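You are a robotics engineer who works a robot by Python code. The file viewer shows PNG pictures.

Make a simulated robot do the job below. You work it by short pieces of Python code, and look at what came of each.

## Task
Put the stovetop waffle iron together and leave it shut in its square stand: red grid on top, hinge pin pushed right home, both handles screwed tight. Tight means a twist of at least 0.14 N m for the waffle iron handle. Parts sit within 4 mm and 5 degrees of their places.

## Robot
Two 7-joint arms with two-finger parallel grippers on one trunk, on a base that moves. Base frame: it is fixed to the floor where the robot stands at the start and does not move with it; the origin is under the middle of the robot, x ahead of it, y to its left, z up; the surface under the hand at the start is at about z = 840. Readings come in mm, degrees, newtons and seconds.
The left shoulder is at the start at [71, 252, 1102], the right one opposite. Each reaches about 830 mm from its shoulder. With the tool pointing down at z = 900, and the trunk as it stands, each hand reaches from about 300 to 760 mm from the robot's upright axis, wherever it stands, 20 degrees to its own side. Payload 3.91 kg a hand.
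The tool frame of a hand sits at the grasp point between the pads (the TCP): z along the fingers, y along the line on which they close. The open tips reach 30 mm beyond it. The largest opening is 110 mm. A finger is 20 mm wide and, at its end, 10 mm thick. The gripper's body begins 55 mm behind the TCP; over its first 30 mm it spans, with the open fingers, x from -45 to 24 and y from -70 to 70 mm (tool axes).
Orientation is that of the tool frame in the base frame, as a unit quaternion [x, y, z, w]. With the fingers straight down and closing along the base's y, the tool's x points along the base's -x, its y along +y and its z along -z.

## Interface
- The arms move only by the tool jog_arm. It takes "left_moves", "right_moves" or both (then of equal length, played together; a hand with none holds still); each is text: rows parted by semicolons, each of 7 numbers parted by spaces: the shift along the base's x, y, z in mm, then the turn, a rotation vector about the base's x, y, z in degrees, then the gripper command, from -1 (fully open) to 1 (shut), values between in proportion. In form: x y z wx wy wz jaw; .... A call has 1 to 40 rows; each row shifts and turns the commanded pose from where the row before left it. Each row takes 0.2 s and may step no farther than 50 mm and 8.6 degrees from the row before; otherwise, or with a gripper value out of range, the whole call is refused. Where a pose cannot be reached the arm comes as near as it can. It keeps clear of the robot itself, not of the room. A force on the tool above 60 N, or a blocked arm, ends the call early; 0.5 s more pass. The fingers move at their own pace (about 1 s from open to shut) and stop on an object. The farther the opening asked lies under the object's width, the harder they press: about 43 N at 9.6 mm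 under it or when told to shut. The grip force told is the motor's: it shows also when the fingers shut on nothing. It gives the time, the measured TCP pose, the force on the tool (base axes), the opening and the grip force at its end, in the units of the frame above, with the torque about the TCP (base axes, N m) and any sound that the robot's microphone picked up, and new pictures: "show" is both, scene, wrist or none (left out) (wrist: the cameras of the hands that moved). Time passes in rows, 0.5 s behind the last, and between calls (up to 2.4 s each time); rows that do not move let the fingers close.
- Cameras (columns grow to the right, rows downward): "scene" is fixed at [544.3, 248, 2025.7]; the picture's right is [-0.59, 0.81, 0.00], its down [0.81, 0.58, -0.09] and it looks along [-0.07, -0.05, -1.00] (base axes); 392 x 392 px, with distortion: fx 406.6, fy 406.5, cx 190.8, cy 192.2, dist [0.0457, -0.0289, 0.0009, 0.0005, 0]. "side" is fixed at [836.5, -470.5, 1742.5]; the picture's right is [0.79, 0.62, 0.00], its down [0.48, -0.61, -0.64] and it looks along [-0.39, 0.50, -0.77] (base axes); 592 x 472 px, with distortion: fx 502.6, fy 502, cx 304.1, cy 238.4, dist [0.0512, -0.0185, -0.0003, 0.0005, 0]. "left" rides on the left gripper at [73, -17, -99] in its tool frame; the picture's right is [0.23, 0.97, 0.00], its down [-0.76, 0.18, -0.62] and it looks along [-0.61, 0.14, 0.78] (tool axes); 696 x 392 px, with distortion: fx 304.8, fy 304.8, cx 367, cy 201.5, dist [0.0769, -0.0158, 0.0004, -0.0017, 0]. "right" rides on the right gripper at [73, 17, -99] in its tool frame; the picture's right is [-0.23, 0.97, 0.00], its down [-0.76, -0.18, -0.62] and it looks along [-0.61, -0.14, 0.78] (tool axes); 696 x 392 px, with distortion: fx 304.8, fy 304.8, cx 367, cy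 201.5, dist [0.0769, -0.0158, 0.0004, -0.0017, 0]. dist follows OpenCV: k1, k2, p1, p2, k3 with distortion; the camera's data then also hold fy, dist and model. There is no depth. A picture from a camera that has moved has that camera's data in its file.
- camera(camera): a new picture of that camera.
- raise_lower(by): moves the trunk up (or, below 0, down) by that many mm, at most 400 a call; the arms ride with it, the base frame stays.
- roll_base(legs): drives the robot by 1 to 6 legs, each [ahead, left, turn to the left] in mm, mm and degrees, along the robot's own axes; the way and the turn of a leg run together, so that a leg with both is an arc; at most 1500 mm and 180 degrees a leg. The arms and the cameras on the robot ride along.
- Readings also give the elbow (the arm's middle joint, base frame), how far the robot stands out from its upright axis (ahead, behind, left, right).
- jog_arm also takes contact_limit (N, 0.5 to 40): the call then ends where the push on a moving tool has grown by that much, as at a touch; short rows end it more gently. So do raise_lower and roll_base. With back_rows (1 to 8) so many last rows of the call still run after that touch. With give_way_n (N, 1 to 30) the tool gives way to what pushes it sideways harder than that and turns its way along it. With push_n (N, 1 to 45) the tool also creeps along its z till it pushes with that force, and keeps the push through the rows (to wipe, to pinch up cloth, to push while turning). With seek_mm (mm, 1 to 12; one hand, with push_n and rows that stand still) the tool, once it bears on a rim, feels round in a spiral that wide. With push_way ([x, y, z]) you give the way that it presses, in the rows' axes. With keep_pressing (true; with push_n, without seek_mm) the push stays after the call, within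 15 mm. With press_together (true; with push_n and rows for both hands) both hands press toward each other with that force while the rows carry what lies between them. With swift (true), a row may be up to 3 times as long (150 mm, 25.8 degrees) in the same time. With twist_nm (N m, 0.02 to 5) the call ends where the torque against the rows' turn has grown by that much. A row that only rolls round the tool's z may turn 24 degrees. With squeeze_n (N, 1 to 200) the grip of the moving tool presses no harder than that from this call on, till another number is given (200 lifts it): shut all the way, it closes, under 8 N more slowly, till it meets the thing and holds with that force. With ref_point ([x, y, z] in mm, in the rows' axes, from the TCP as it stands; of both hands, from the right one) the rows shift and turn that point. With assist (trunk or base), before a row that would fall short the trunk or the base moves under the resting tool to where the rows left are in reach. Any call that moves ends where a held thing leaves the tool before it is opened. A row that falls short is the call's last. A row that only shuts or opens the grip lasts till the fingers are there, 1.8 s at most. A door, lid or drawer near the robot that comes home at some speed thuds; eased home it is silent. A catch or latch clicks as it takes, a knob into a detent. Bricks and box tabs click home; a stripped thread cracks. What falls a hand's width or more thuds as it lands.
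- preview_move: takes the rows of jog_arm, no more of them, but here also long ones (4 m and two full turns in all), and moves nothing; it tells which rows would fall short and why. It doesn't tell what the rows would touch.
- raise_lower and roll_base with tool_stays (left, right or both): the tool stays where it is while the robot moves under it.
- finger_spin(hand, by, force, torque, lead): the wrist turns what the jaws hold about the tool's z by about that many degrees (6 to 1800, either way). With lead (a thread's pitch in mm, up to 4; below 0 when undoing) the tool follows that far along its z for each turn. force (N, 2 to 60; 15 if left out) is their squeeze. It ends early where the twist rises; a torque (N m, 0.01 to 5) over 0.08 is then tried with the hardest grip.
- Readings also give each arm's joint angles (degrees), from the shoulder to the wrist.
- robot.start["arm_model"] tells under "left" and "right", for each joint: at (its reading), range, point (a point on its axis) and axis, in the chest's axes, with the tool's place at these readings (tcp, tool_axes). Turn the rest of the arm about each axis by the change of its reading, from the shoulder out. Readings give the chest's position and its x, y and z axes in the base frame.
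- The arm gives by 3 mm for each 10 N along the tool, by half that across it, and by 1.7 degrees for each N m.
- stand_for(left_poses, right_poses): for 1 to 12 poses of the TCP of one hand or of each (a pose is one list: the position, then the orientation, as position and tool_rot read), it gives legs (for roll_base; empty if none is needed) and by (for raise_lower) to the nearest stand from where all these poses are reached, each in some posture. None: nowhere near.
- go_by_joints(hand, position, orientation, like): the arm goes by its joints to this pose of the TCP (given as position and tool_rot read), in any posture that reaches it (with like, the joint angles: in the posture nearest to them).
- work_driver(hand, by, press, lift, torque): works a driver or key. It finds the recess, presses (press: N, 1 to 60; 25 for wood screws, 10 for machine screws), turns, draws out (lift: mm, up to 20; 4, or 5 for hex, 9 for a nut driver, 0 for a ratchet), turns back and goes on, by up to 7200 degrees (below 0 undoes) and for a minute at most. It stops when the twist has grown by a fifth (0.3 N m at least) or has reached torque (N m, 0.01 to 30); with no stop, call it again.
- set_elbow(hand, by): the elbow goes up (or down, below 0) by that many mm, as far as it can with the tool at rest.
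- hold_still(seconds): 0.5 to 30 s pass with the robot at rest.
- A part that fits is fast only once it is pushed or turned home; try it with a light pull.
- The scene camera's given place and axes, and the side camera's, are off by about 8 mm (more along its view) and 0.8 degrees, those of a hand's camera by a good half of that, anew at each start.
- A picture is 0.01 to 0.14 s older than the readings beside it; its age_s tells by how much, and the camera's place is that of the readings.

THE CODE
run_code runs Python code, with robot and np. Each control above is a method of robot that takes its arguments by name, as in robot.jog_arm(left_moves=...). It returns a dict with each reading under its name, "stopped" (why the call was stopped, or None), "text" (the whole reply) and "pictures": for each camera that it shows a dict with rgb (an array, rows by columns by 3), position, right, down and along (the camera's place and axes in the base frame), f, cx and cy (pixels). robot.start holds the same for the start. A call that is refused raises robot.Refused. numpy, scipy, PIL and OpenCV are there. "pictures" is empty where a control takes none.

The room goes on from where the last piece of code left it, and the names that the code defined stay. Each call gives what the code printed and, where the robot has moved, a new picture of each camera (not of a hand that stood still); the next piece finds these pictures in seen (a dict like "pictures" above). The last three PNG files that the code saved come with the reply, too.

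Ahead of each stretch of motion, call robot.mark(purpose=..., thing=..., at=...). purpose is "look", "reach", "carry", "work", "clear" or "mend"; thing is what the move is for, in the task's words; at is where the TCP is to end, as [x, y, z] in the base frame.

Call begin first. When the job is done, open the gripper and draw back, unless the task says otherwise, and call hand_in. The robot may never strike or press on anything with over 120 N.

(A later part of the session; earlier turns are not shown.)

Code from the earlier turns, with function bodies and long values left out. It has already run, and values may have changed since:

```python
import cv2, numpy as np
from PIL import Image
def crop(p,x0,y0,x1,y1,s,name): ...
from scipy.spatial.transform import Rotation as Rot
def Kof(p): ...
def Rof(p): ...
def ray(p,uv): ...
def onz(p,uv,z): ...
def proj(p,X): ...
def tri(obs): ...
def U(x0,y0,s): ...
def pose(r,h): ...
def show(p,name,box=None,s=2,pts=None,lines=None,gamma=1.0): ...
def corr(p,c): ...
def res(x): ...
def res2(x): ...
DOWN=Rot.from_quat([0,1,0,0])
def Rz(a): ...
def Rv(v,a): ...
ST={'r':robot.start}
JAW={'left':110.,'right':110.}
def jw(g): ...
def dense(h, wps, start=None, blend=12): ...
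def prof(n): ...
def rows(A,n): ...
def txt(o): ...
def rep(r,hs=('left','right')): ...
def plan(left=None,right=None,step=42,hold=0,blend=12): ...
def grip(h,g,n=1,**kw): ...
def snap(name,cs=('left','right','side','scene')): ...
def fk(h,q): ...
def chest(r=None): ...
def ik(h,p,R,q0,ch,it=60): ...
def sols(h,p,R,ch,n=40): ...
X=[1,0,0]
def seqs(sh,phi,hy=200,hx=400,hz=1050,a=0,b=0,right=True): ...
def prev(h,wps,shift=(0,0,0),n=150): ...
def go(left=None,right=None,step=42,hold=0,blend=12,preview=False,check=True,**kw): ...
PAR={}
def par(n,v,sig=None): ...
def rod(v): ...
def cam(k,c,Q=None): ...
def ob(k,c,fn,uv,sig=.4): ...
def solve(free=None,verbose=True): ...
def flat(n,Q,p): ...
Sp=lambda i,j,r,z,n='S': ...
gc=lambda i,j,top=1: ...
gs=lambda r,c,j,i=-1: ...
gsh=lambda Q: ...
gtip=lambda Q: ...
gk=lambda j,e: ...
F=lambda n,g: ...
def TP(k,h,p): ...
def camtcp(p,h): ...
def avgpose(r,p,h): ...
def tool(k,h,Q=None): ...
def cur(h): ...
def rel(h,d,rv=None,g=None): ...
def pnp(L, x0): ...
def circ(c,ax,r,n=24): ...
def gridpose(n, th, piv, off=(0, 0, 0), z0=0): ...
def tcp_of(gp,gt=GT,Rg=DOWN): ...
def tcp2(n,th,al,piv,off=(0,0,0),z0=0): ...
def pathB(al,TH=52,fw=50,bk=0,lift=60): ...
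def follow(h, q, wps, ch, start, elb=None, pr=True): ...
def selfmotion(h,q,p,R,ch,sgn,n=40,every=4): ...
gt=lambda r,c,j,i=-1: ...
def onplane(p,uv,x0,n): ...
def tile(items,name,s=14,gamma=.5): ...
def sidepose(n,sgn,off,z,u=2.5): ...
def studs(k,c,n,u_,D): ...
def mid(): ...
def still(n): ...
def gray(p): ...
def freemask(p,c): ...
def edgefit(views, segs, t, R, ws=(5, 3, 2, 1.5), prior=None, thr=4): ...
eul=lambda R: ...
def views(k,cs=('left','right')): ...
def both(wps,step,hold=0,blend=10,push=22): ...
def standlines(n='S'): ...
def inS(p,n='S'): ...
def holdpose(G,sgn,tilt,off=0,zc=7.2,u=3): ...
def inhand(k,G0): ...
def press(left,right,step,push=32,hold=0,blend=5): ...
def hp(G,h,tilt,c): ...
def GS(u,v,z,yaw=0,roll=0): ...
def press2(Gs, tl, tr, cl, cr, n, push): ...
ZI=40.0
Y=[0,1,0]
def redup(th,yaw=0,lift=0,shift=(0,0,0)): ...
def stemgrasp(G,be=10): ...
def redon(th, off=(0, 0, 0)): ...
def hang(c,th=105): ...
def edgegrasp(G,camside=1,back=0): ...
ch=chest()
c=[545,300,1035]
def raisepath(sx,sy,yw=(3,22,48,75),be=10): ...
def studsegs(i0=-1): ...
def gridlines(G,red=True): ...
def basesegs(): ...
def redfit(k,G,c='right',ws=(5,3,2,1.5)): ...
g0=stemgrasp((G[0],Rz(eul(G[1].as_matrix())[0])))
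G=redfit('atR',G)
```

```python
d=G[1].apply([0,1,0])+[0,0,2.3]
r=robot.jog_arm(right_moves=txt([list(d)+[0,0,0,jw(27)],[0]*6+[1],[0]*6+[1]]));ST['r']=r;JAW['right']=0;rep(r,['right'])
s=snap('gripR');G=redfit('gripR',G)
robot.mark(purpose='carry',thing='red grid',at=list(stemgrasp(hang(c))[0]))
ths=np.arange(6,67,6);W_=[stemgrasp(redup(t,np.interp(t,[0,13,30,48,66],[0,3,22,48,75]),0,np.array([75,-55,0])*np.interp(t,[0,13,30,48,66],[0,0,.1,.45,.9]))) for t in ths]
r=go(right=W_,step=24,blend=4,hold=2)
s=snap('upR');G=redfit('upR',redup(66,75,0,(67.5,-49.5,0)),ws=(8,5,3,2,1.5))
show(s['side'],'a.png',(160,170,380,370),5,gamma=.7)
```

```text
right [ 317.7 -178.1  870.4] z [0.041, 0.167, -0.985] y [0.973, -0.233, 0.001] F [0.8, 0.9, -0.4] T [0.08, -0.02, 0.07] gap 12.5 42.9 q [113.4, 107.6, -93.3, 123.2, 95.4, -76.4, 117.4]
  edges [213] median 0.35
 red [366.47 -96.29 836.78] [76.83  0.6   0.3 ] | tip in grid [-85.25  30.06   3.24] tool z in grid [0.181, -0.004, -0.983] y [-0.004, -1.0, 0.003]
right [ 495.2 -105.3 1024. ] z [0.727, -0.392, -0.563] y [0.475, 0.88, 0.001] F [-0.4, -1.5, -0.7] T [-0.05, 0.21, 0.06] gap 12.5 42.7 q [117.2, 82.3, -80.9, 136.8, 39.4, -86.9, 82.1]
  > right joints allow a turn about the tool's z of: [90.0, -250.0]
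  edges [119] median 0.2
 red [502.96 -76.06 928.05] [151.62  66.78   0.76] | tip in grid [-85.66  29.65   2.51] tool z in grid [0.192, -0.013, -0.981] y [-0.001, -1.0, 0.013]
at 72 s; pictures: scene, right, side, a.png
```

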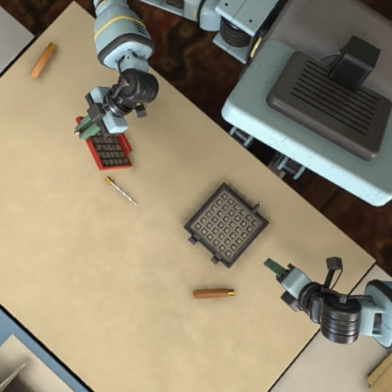

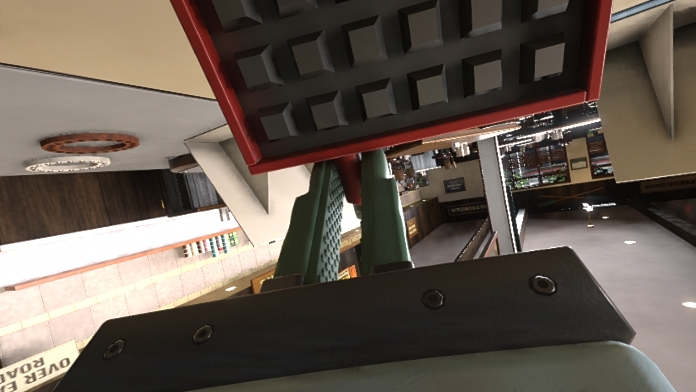

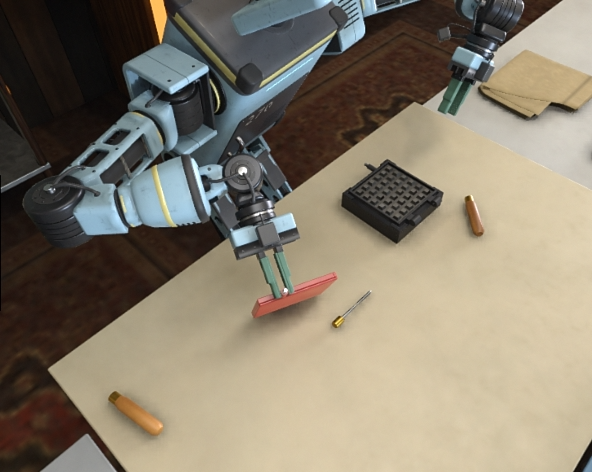

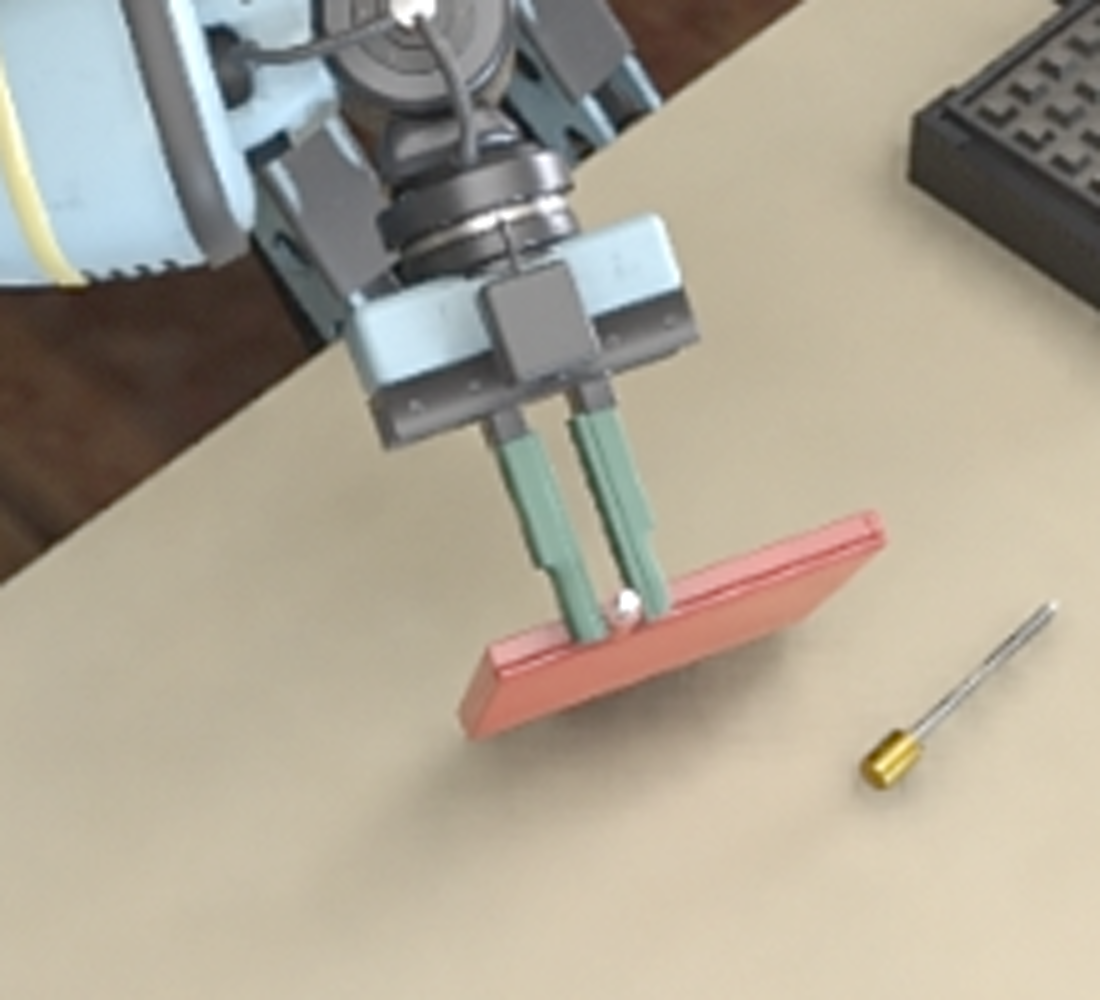

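```python
c=[540,150,988]
wR=[stemgrasp(redup(72,86,22,(100,-45,0))),stemgrasp(redup(75,96.9,48,(140,-5,0))),stemgrasp(hang(c))]
prev('right',wR,n=200)
pre=edgegrasp(hang(c),-1,65);print(pre[0]);so=sols('left',*pre,chest());print(so)
O=selfmotion('left',np.array(so[1][1]),*pre,chest(),1,n=12,every=4)
q=follow('left',np.array(so[1][1]),[edgegrasp(hang(c),-1),edgegrasp(redon(60,(0,-90,50)),-1),edgegrasp(redon(15,(0,0,30)),-1),edgegrasp(redon(15),-1),edgegrasp(redon(15),-1,50)],chest(),pre)
q0=np.array(ST['r']['left_joint angles']);cc,AA=chest()
for f in np.linspace(0,1,9): 
    k_=fk('left',q0+(np.array(so[1][1])-q0)*f);print(np.round(cc+AA@k_[0]),np.round(AA@k_[1][:,2],2))
```

```text
right every row is in reach
[ 561.38  290.49 1033.12]
{1: (44, [120.0, 30.0, -103.0, 85.0, 15.0, 43.0, 87.0], [385.0, 708.0, 1098.0]), 0: (36, [78.0, 13.0, -32.0, 85.0, 112.0, -66.0, -42.0], [344.0, 624.0, 902.0])}
   3 [ 127.   28. -113.   85.   28.   45.   78.] [ 388.  699. 1128.]
   7 [ 133.   25. -124.   85.   40.   49.   70.] [ 390.  685. 1159.]
   11 [ 139.   21. -134.   85.   53.   55.   63.] [ 390.  663. 1190.]
[ 554.  226. 1033.] [ 118.   22. -100.   83.   14.   37.   88.] [ 402.  664. 1088.]
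[ 501.  311. 1048.] [112.  40. -89. 102.  -3.  34.  56.] [ 354.  758. 1065.]
[452. 407. 959.] [ 88.  55. -75. 110. -15.  43.   8.] [268. 823. 997.]
[452. 407. 929.] [ 85.  54. -75. 107. -16.  45.   4.] [266. 818. 982.]
[458. 457. 929.] [ 83.  59. -73. 104. -14.  53.   2.] [246. 837. 993.]
[ 513.  478. 1071.] [-0.04 -0.52 -0.85]
[ 524.  597. 1092.] [ 0.12 -0.57 -0.81]
[ 513.  696. 1095.] [ 0.29 -0.69 -0.67]
[ 504.  747. 1068.] [ 0.42 -0.8  -0.42]
[ 519.  734. 1029.] [ 0.46 -0.88 -0.13]
[ 556.  656. 1007.] [ 0.39 -0.91  0.12]
[ 585.  531. 1014.] [ 0.23 -0.94  0.25]
[ 583.  395. 1031.] [ 0.04 -0.98  0.21]
[ 562.  290. 1029.] [-0.11 -0.99 -0.01]
at 72 s; pictures: scene, side
```

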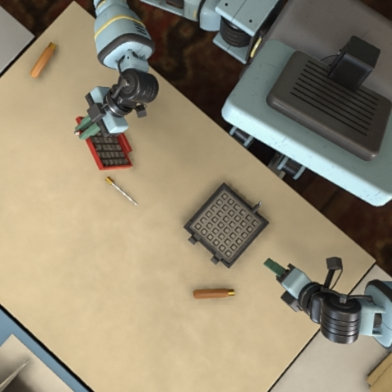

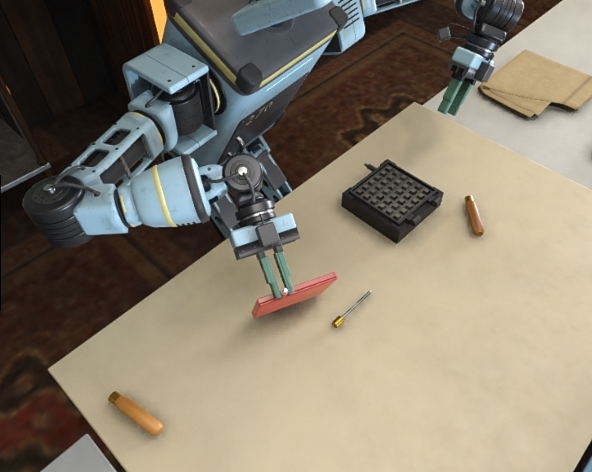

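```python
robot.mark(purpose='reach',thing='red grid',at=list(edgegrasp(hang(c),-1)[0]))
pre=edgegrasp(hang(c),-1,130)
try:
    r=robot.go_by_joints(hand='left',position=list(pre[0]+[0,0,30]),orientation=list(pre[1].as_quat()),like=[122,38,-103,85,15,52,88]);ST['r']=r;rep(r);print(r['clock'])
except robot.Refused as e: print('refused',e)
```

```text
left [ 568.7  355.8 1062.4] z [-0.114, -0.993, 0.003] y [0.959, -0.111, -0.26] F [0.2, -0.3, -0.1] T [0.01, 0.0, 0.01] gap 43.3 0.0 q [123.0, 37.7, -102.0, 85.7, 12.0, 49.9, 92.0]
right [ 495.1 -105.  1024.1] z [0.729, -0.394, -0.56] y [0.478, 0.878, 0.004] F [0.9, -0.3, -2.6] T [-0.05, 0.0, -0.02] gap 12.5 43.5 q [121.5, 82.4, -85.5, 136.9, 39.3, -86.6, 82.9]
78.4
at 78 s; pictures: scene, left, side
```

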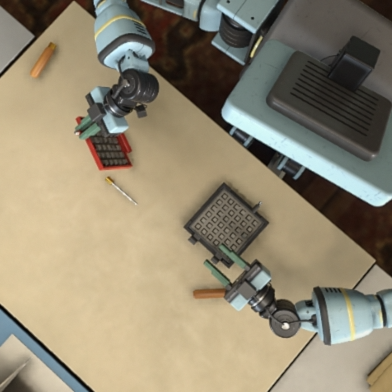

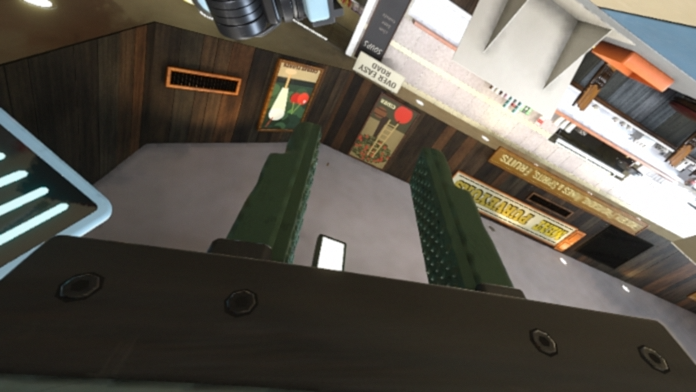

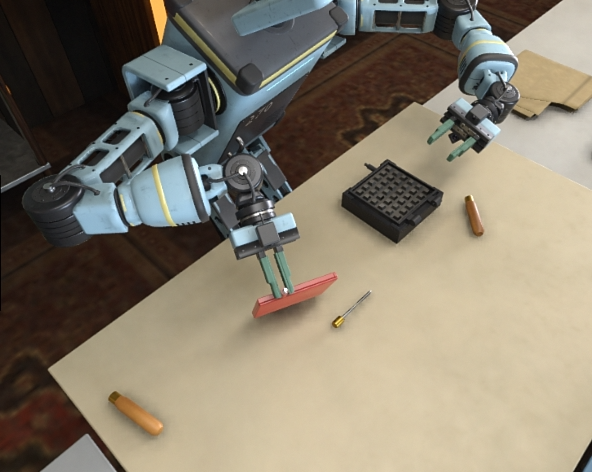

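```python
prev('left',[edgegrasp(hang(c),-1),edgegrasp(redon(60,(0,-90,50)),-1),edgegrasp(redon(15,(0,0,30)),-1),edgegrasp(redon(15),-1),edgegrasp(redon(15),-1,50)])
robot.mark(purpose='carry',thing='red grid',at=list(stemgrasp(hang(c))[0]))
r=go(right=wR,left=[edgegrasp(hang(c),-1,50)+(44,)],step=22,blend=10)
s=snap('hangR');G=redfit('hangR',hang(c),ws=(8,5,3,2,1.5))
show(cam('hangR','left'),'a.png',(120,0,660,280),2.8,gamma=.7,lines=gridlines(G))
```

```text
left every row is in reach
left [ 560.1  275.1 1035.1] z [-0.109, -0.994, -0.001] y [0.959, -0.105, -0.264] F [0.1, 0.1, 0.3] T [-0.07, 0.01, 0.02] gap 43.3 0.2 q [118.8, 28.5, -100.0, 85.1, 12.4, 40.6, 89.2]
right [ 528.9  120.5 1084.2] z [0.899, -0.101, -0.426] y [0.111, 0.994, -0.003] F [-0.3, -0.8, -5.3] T [-0.17, 0.02, -0.03] gap 12.6 43.3 q [125.8, 48.2, -82.4, 136.5, 36.5, -97.2, 87.3]
  > left joints allow a turn about the tool's z of: [310.0, -110.0]
  > right joints allow a turn about the tool's z of: [130.0, -280.0]
  edges [201] median 0.34
 red [548.47 147.29 986.16] [175.92  78.22   8.37] | tip in grid [-85.27  29.52   3.94] tool z in grid [0.233, -0.104, -0.967] y [-0.004, -0.994, 0.106]
at 82 s; pictures: scene, right, left, side, a.png
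```

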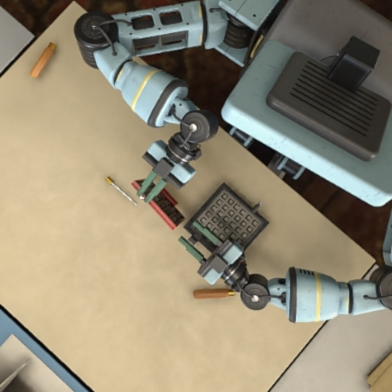

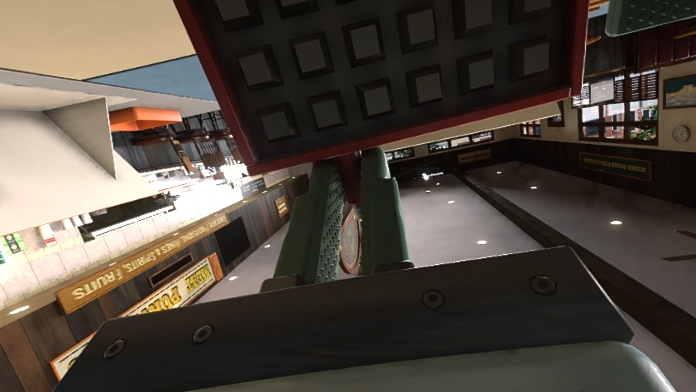

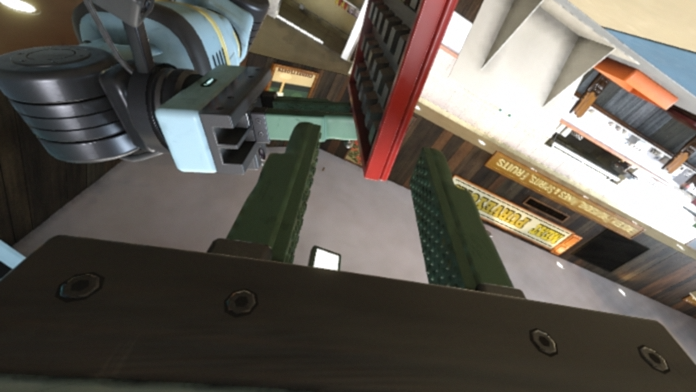

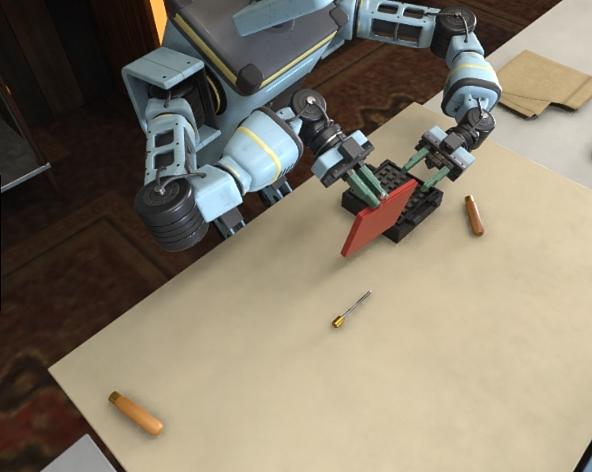

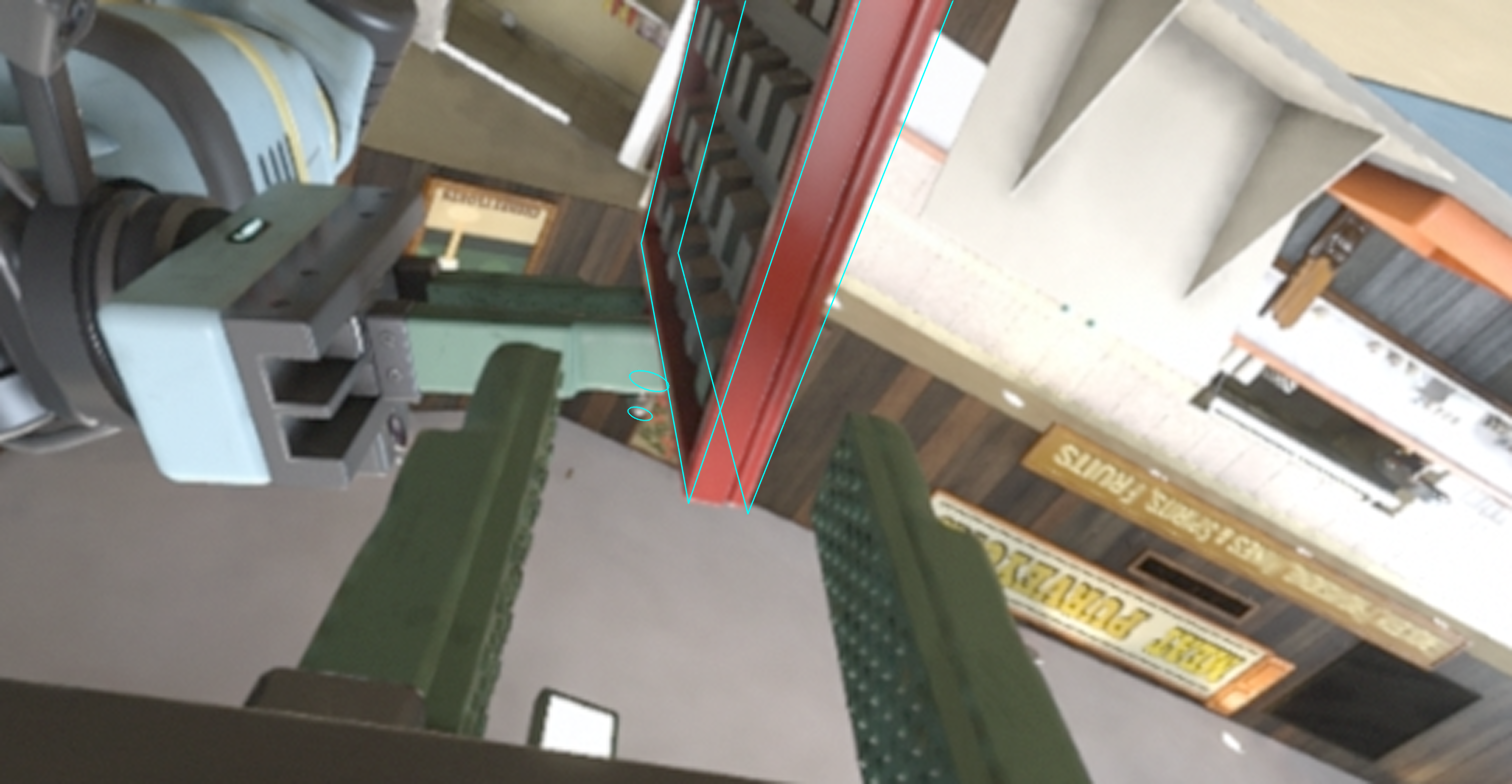

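```python
robot.mark(purpose='reach',thing='red grid',at=list(edgegrasp(G,-1,-8)[0]))
r=go(left=[edgegrasp(G,-1,32)+(42,),edgegrasp(G,-1,-8)+(30,)],step=20,blend=4)
r=grip('left',0);rep(r,['right'])
if r['left_finger_gap']>9:
    r=grip('right',34);rep(r,['left'])
s=snap('edgeR');G=redfit('edgeR',G,ws=(8,5,3,2,1.5))
tt,RT=tool('edgeR','left');print('left tip in grid',G[1].inv().apply(tt+RT@[0,0,30]-G[0]),np.round(G[1].inv().as_matrix()@RT,3).tolist())
show(cam('edgeR','left'),'a.png',(120,0,660,280),2.8,gamma=.7,lines=gridlines(G));show(cam('edgeR','right'),'b.png',(120,0,660,280),2.8,gamma=.5,lines=gridlines(G))
```

```text
left [ 566.4  217.2 1028.9] z [-0.213, -0.976, 0.033] y [0.956, -0.216, -0.197] F [-0.2, 0.3, 0.7] T [0.01, -0.01, 0.0] gap 30.6 0.0 q [116.1, 16.7, -97.9, 71.7, 10.8, 48.1, 86.7]
  > left joints allow a turn about the tool's z of: [300.0, -110.0]
left [ 565.3  216.1 1029.1] z [-0.212, -0.977, 0.034] y [0.956, -0.215, -0.198] F [-0.2, -0.1, 0.1] T [-0.03, 0.01, 0.02] gap 13.8 42.8 q [116.0, 16.7, -97.9, 71.8, 10.8, 48.0, 86.6]
right [ 528.9  120.4 1084.2] z [0.899, -0.101, -0.426] y [0.111, 0.994, -0.003] F [-1.5, 0.2, -5.5] T [-0.14, 0.06, -0.03] gap 12.6 43.1 q [125.8, 48.2, -82.4, 136.5, 36.5, -97.2, 87.3]
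right [ 529.3  120.3 1084.5] z [0.899, -0.101, -0.426] y [0.111, 0.994, -0.003] F [-0.2, 0.0, 0.1] T [0.01, -0.01, 0.01] gap 34.7 0.0 q [125.8, 48.2, -82.4, 136.4, 36.5, -97.1, 87.2]
left [ 565.7  216.1 1029.6] z [-0.215, -0.976, 0.02] y [0.957, -0.214, -0.195] F [0.0, 0.1, -0.7] T [0.32, -0.13, 0.01] gap 13.7 43.1 q [116.4, 16.6, -98.3, 71.7, 10.5, 47.9, 86.9]
  edges [50] median 0.44
 red [540.   151.35 989.42] [165.28  63.61  -1.7 ] | tip in grid [-84.39  27.87  15.71] tool z in grid [-0.016, -0.101, -0.995] y [0.069, -0.993, 0.099]
left tip in grid [-40.83 -39.27   7.09] [[0.965, -0.261, -0.035], [0.034, -0.008, 0.999], [-0.261, -0.965, 0.001]]
at 85 s; pictures: scene, right, left, side, a.png, b.png
```

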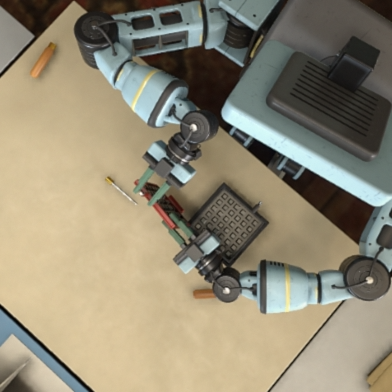

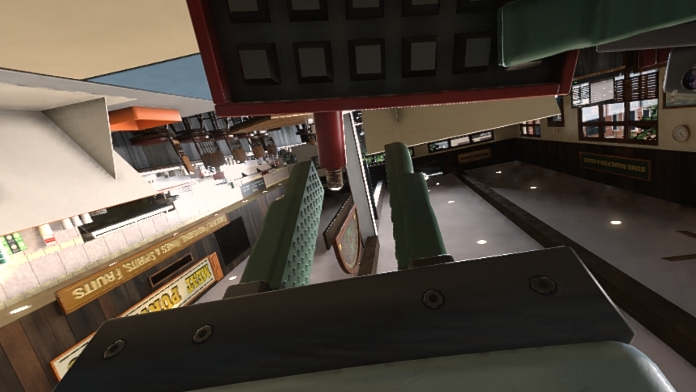

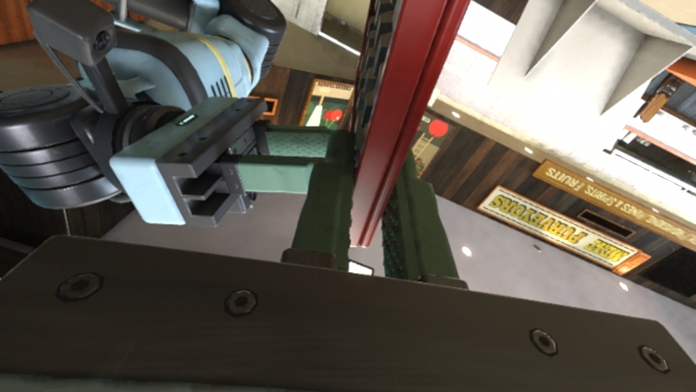

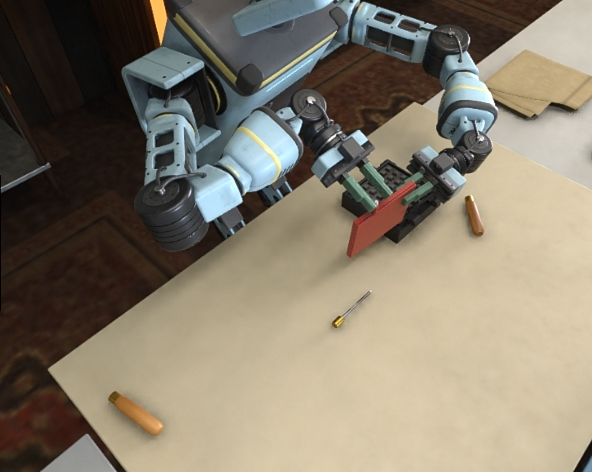

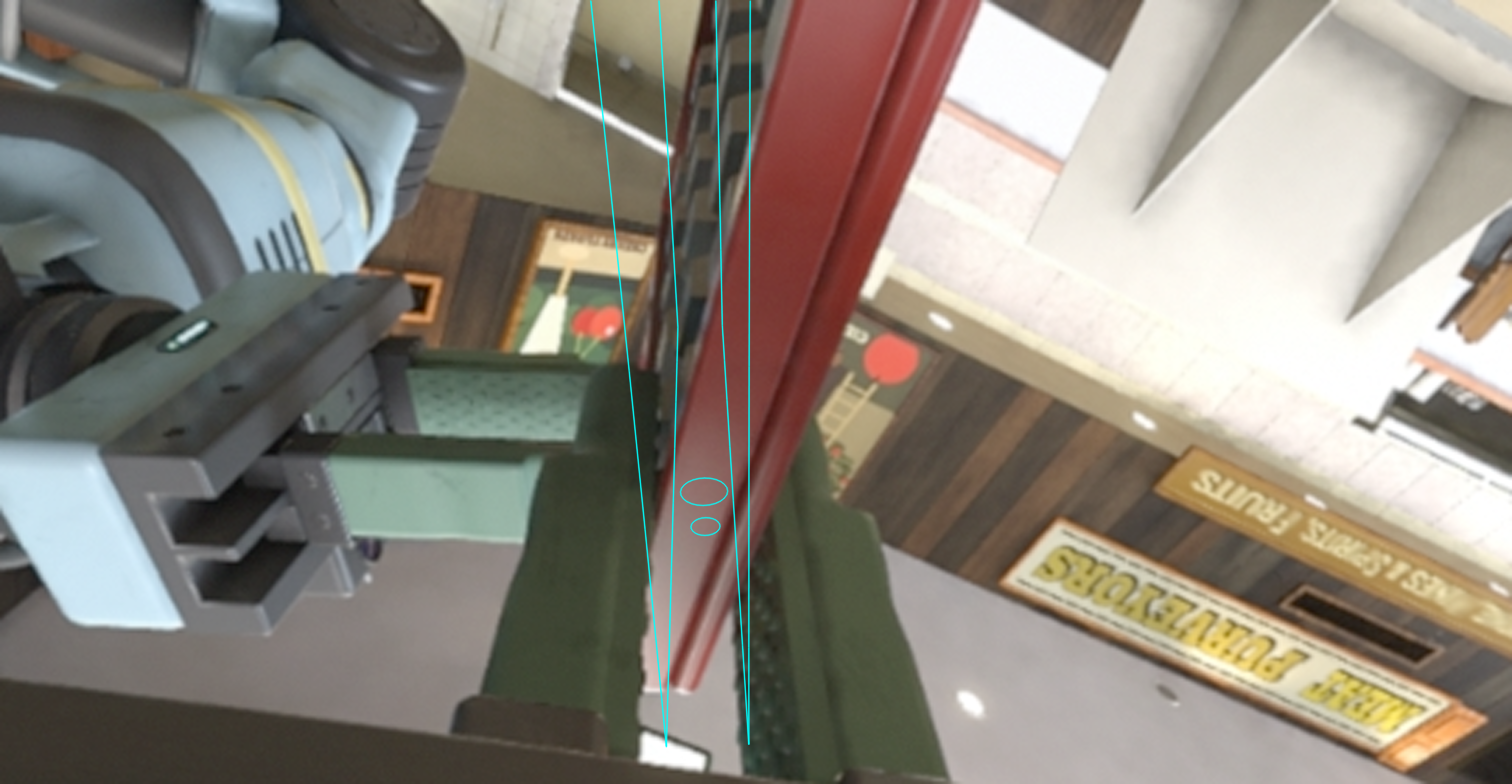

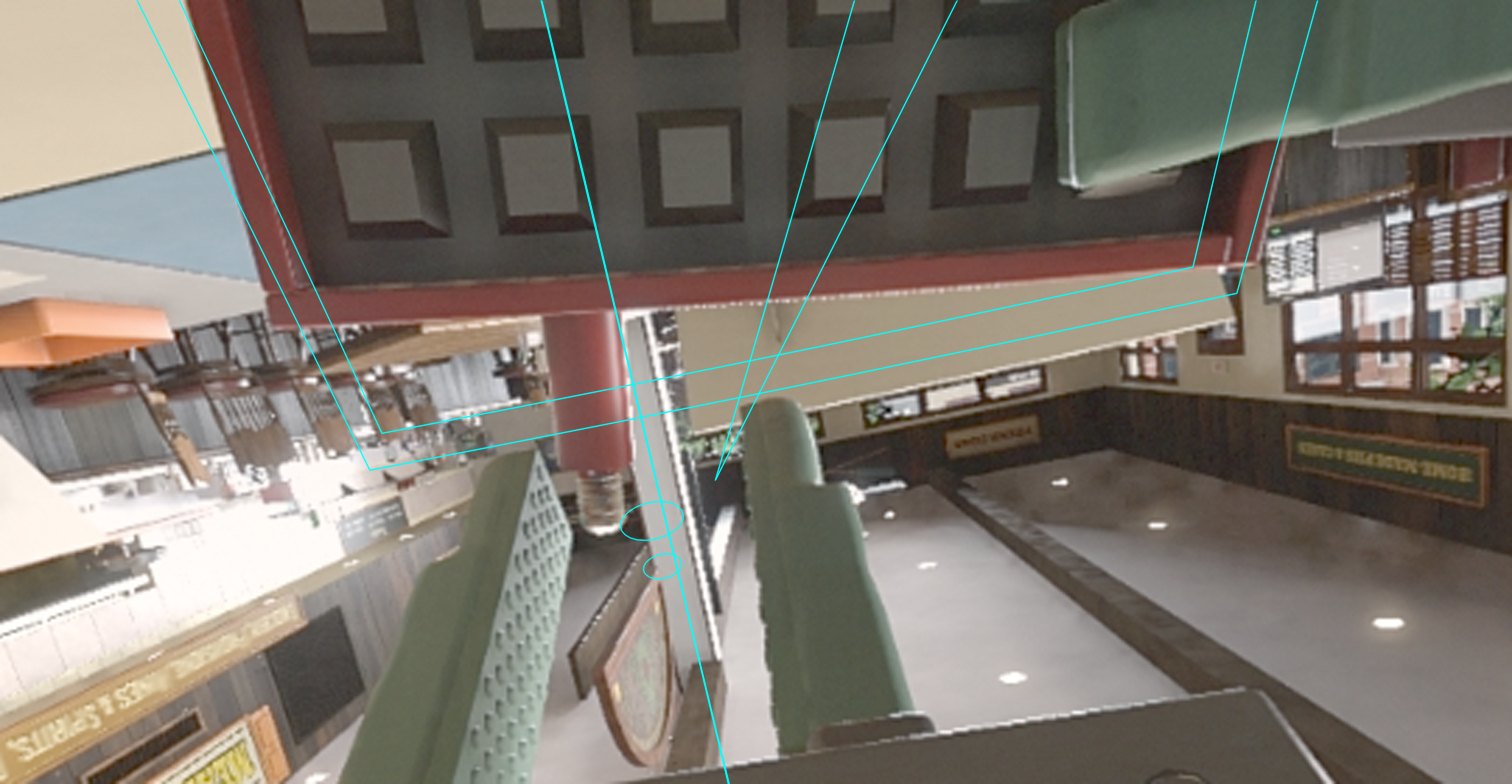

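```python
s2=snap('edgeR2')
Image.fromarray(np.vstack([np.hstack([s['right']['rgb'],s2['right']['rgb']]),np.hstack([s['left']['rgb'],s2['left']['rgb']])])).save('a.png')
ur=U(120,0,2.8);pr_=cam('edgeR','right');pl_=cam('edgeR','left')
L=[(pr_,gc(-1,1)(PAR),ur(270,329)),(pr_,gc(-1,-1)(PAR),ur(1258,265)),(pl_,gc(-1,-1)(PAR),ur(643,691)),(pl_,gc(-1,-1,0)(PAR),ur(695,692)),(pr_,gtip(PAR),ur(603,528))]
L+=[(pr_,gs(*k_)(PAR),ur(*uv)) for k_,uv in {(0,5,1,1):(323,123),(0,5,-1,1):(436,119),(0,5,1,-1):(351,240),(0,5,-1,-1):(451,235),(0,4,1,1):(484,118),(0,4,1,-1):(499,233),(0,3,1,1):(639,112),(0,3,-1,1):(741,107),(0,3,-1,-1):(743,220),(0,2,1,1):(789,104),(0,2,-1,1):(891,98),(0,1,1,1):(939,94),(0,1,1,-1):(931,209),(1,5,1,-1):(311,65),(1,3,-1,-1):(739,51)}.items()]
t,R=pnp(L,(np.array([548,147,986.]),Rot.from_euler('ZYX',[175.9,78.2,8.4],degrees=True).as_matrix()));G=(t,Rot.from_matrix(R));print(t,np.round(R.T,3).tolist())
print('left tip in grid',G[1].inv().apply(tt+RT@[0,0,30]-G[0]),np.round((R.T@RT).T,3).tolist())
```

```text
rms 1.61
[548.14 156.49 973.02] [[-0.166, 0.185, -0.969], [-0.268, -0.954, -0.136], [-0.949, 0.237, 0.208]]
left tip in grid [-51.35 -39.49   7.29] [[0.987, 0.163, -0.014], [-0.01, -0.026, -1.0], [-0.163, 0.986, -0.024]]
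at 85 s; pictures: a.png
```

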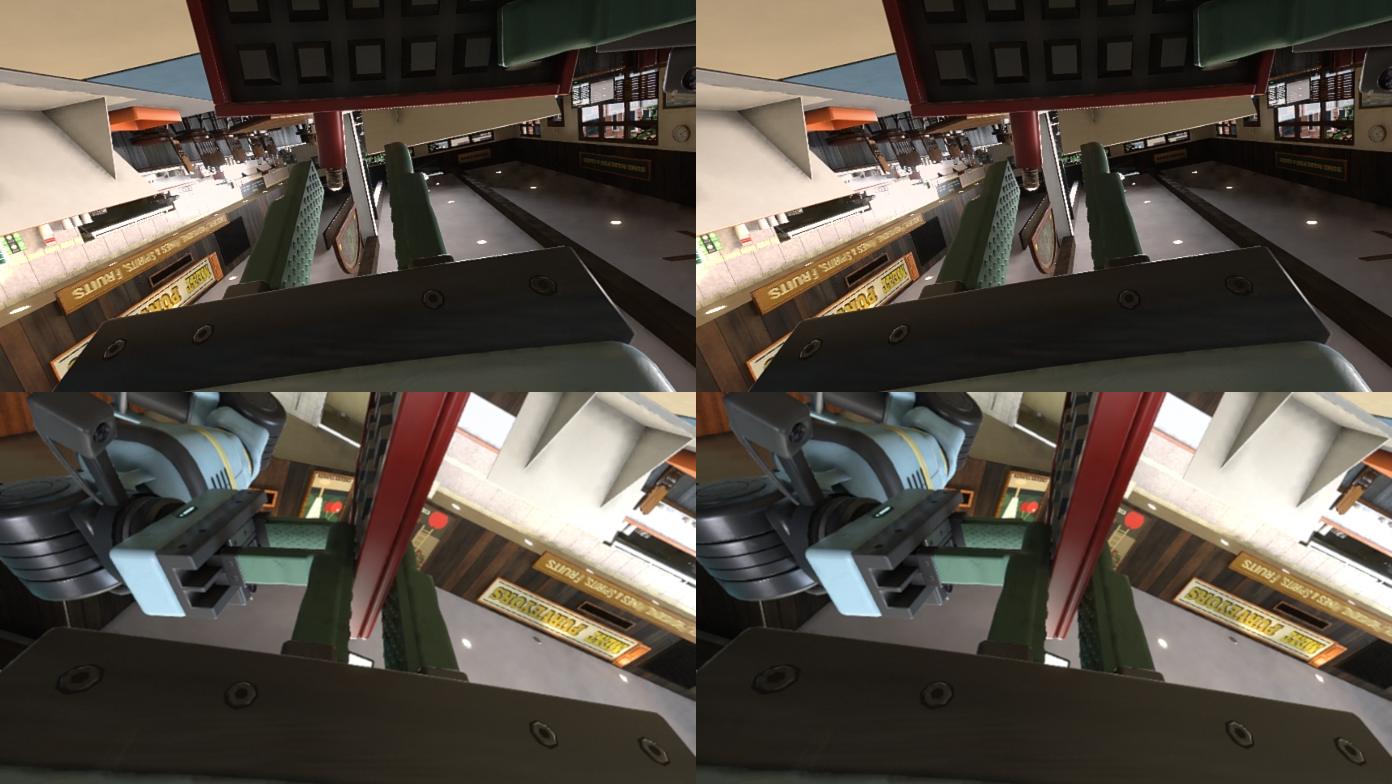

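```python
def relgrasp(G,k,h):
    tt,RT=tool(k,h);return G[1].inv().apply(tt-G[0]),G[1].inv()*Rot.from_matrix(RT)
def via(G,g): return G[0]+G[1].apply(g[0]),G[1]*g[1]
gL=relgrasp(G,'edgeR','left')
RI=Rz(PAR['I'][2])
p,Rr=cur('right')
wR1=[(p+Rr.apply([0,0,-35]),Rr,34)]
wR2=[([450,150,1120],RI*Rv(Y,-40)*DOWN),([395,285,1085],RI*Rv(Y,-12)*DOWN,36)]
wL=[via(redon(70,(25,-165,20)),gL),via(redon(35,(35,-130,55)),gL),via(redon(17,(8,-25,45)),gL),via(redon(15,(0,0,26)),gL)]
for w in wL: print(w[0])
prev('right',wR1+wR2,n=300);prev('left',wL+[via(redon(15),gL)],n=300)
O,D=plan(left=wL,right=wR1+wR2,step=24)
for f in np.linspace(0,1,11):
    a_=D['left'][int(f*(len(D['left'])-1))];b_=D['right'][int(f*(len(D['right'])-1))];Rg=Rot.from_quat(a_[3:7])*gL[1].inv();tg=a_[:3]-Rg.apply(gL[0]);Rb=Rot.from_quat(b_[3:7])
    print(round(f,1),'barrel',np.round(tg+Rg.apply([93.7,0,13])),'R tip in grid',np.round(Rg.inv().apply(b_[:3]+Rb.apply([0,0,30])-tg)),'R cam',np.round(Rg.inv().apply(b_[:3]+Rb.apply([80,24,-98])-tg)))
```

```text
[ 533.92  223.76 1026.94]
[ 488.94  264.07 1020.13]
[456.15 373.45 976.91]
[449.7  399.34 953.92]
right every row is in reach
left every row is in reach
0.0 barrel [520. 177. 885.] R tip in grid [-104.   21.    4.] R cam [-55.  24. 148.]
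0.1 barrel [534. 168. 882.] R tip in grid [-112.   25.   18.] R cam [-88.  19. 169.]
0.2 barrel [549. 160. 884.] R tip in grid [-115.   24.   19.] R cam [-128.   10.  170.]
0.3 barrel [563. 153. 889.] R tip in grid [-117.   23.   16.] R cam [-169.    1.  158.]
0.4 barrel [574. 155. 897.] R tip in grid [-120.   25.    7.] R cam [-209.    1.  129.]
0.5 barrel [583. 164. 906.] R tip in grid [-123.   29.   -7.] R cam [-241.    5.   87.]
0.6 barrel [589. 173. 919.] R tip in grid [-119.   18.  -16.] R cam [-258.   -6.   43.]
0.7 barrel [592. 185. 933.] R tip in grid [-113.    4.  -21.] R cam [-262.  -20.   -1.]
0.8 barrel [589. 227. 933.] R tip in grid [-110.   18.  -38.] R cam [-260.   -6.  -55.]
0.9 barrel [583. 274. 931.] R tip in grid [-105.   37.  -57.] R cam [-247.   13. -109.]
1.0 barrel [575. 316. 913.] R tip in grid [-107.   51.  -81.] R cam [-236.   27. -159.]
at 85 s; pictures: scene, side
```

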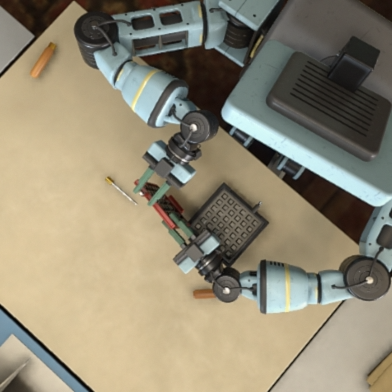

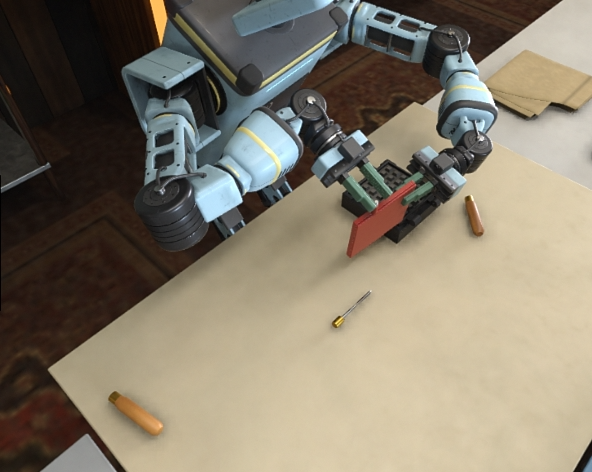

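```python
robot.mark(purpose='clear',thing='red grid',at=[490,125,1125])
r=go(right=[(p+Rr.apply([0,0,-22])+[0,0,15],Rr,36),([490,125,1128],RI*Rv(Y,-54)*DOWN,36)],step=30,blend=4)
robot.mark(purpose='carry',thing='red grid',at=list(via(redon(15),gL)[0]))
r=go(left=wL,right=[([440,160,1140],RI*Rv(Y,-30)*DOWN),([395,290,1075],RI*Rv(Y,-12)*DOWN,36)],step=24,hold=2)
s=snap('overI')
BI=(flat('I',PAR,(0,0,ZI)),RI)
def gfrom(k,h,g):
    tt,RT=tool(k,h);Rg=Rot.from_matrix(RT)*g[1].inv();return tt-Rg.apply(g[0]),Rg
G=gfrom('overI','left',gL)
show(cam('overI','right'),'a.png',(180,0,580,220),3.8,gamma=.7,lines=gridlines(G)+gridlines(BI,False));show(cam('overI','right'),'b.png',(180,0,580,220),3.8,gamma=.7);show(cam('overI','side'),'c.png',(330,100,490,250),7,gamma=.6,lines=gridlines(G))
```

```text
right [ 488.9  123.4 1129.1] z [0.804, -0.084, -0.589] y [0.107, 0.994, 0.005] F [-0.4, 0.3, -0.1] T [-0.03, 0.0, -0.02] gap 34.7 0.0 q [132.6, 46.7, -73.1, 135.1, 60.1, -103.4, 85.7]
  > right joints allow a turn about the tool's z of: [90.0, -270.0]
Traceback (most recent call last):
  File "code59", line 5, in <module>
    r=go(left=wL,right=[([440,160,1140],RI*Rv(Y,-30)*DOWN),([395,290,1075],RI*Rv(Y,-12)*DOWN,36)],step=24,hold=2)
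  File "code12", line 8, in go
    if 'every row' not in t: raise RuntimeError(t)
                             ^^^^^^^^^^^^^^^^^^^^^
RuntimeError: right hand would fall short: row 11, 12, 13, 14, 15, 16, 17 (row 11: the arm would meet the robot's body; short by 5.0 mm and 2.0 degrees; another posture of the arm reaches the last pose; with assist the robot looks for a place from which the rows are in reach)
at 87 s; pictures: scene, right, side
```

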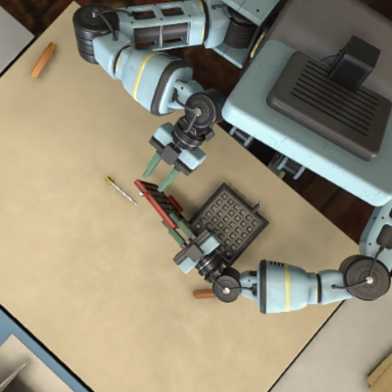

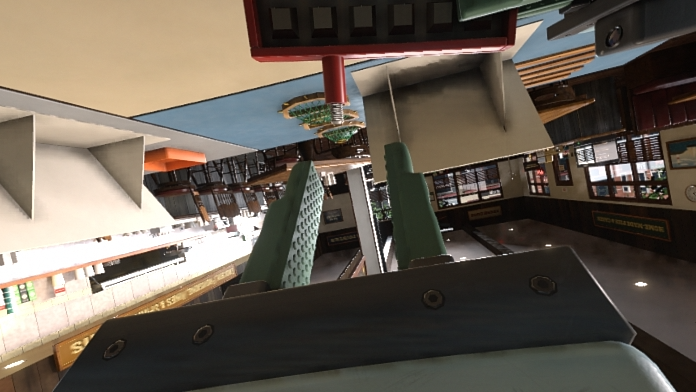

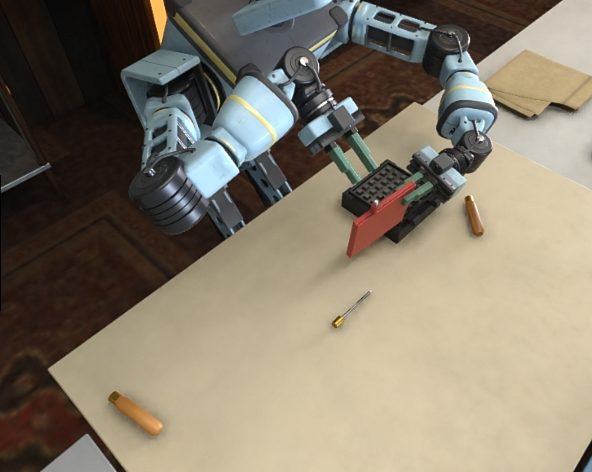

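```python
def stemback(G,be=6,back=0):
    Rg=Rv(X,180)*Rv(Y,-be)*DOWN;tip=np.array([-86.3,29.8,6.6+11])
    return G[0]+G[1].apply(tip-Rg.apply([0,0,30+back])),G[1]*Rg
wR2=[([490,160,1135],RI*Rv(Y,-25)*DOWN),([435,295,1070],RI*Rv(Y,-2)*DOWN,36)]
prev('right',wR2+[stemback(redon(15),6,40),stemback(redon(15)),stemback(redon(0))],n=300)
r=go(left=wL,right=wR2,step=24,hold=2)
s=snap('overI')
BI=(flat('I',PAR,(0,0,ZI)),RI)
def gfrom(k,h,g):
    tt,RT=tool(k,h);Rg=Rot.from_matrix(RT)*g[1].inv();return tt-Rg.apply(g[0]),Rg
G=gfrom('overI','left',gL)
show(cam('overI','right'),'a.png',(180,0,580,220),3.8,gamma=.7,lines=gridlines(G)+gridlines(BI,False));show(cam('overI','right'),'b.png',(180,0,580,220),3.8,gamma=.7);show(cam('overI','side'),'c.png',(330,100,490,250),7,gamma=.6,lines=gridlines(G))
```

```text
right every row is in reach
left [445.7 399.  953.5] z [-0.275, -0.96, 0.056] y [0.266, -0.02, 0.964] F [-0.3, -0.5, 0.6] T [0.37, 0.26, -0.14] gap 13.7 43.0 q [87.5, 50.0, -75.0, 103.0, -14.2, 55.2, 6.4]
right [ 435.   294.5 1067.4] z [0.038, -0.008, -0.999] y [0.116, 0.993, -0.004] F [-0.3, 1.0, 0.2] T [0.02, 0.02, 0.0] gap 34.7 0.1 q [136.2, 16.8, -81.2, 103.0, 106.5, -99.6, 95.1]
  > left joints allow a turn about the tool's z of: [220.0, -210.0]
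  > right joints allow a turn about the tool's z of: [80.0, -270.0]
at 93 s; pictures: scene, right, left, side, a.png, b.png, c.png
```

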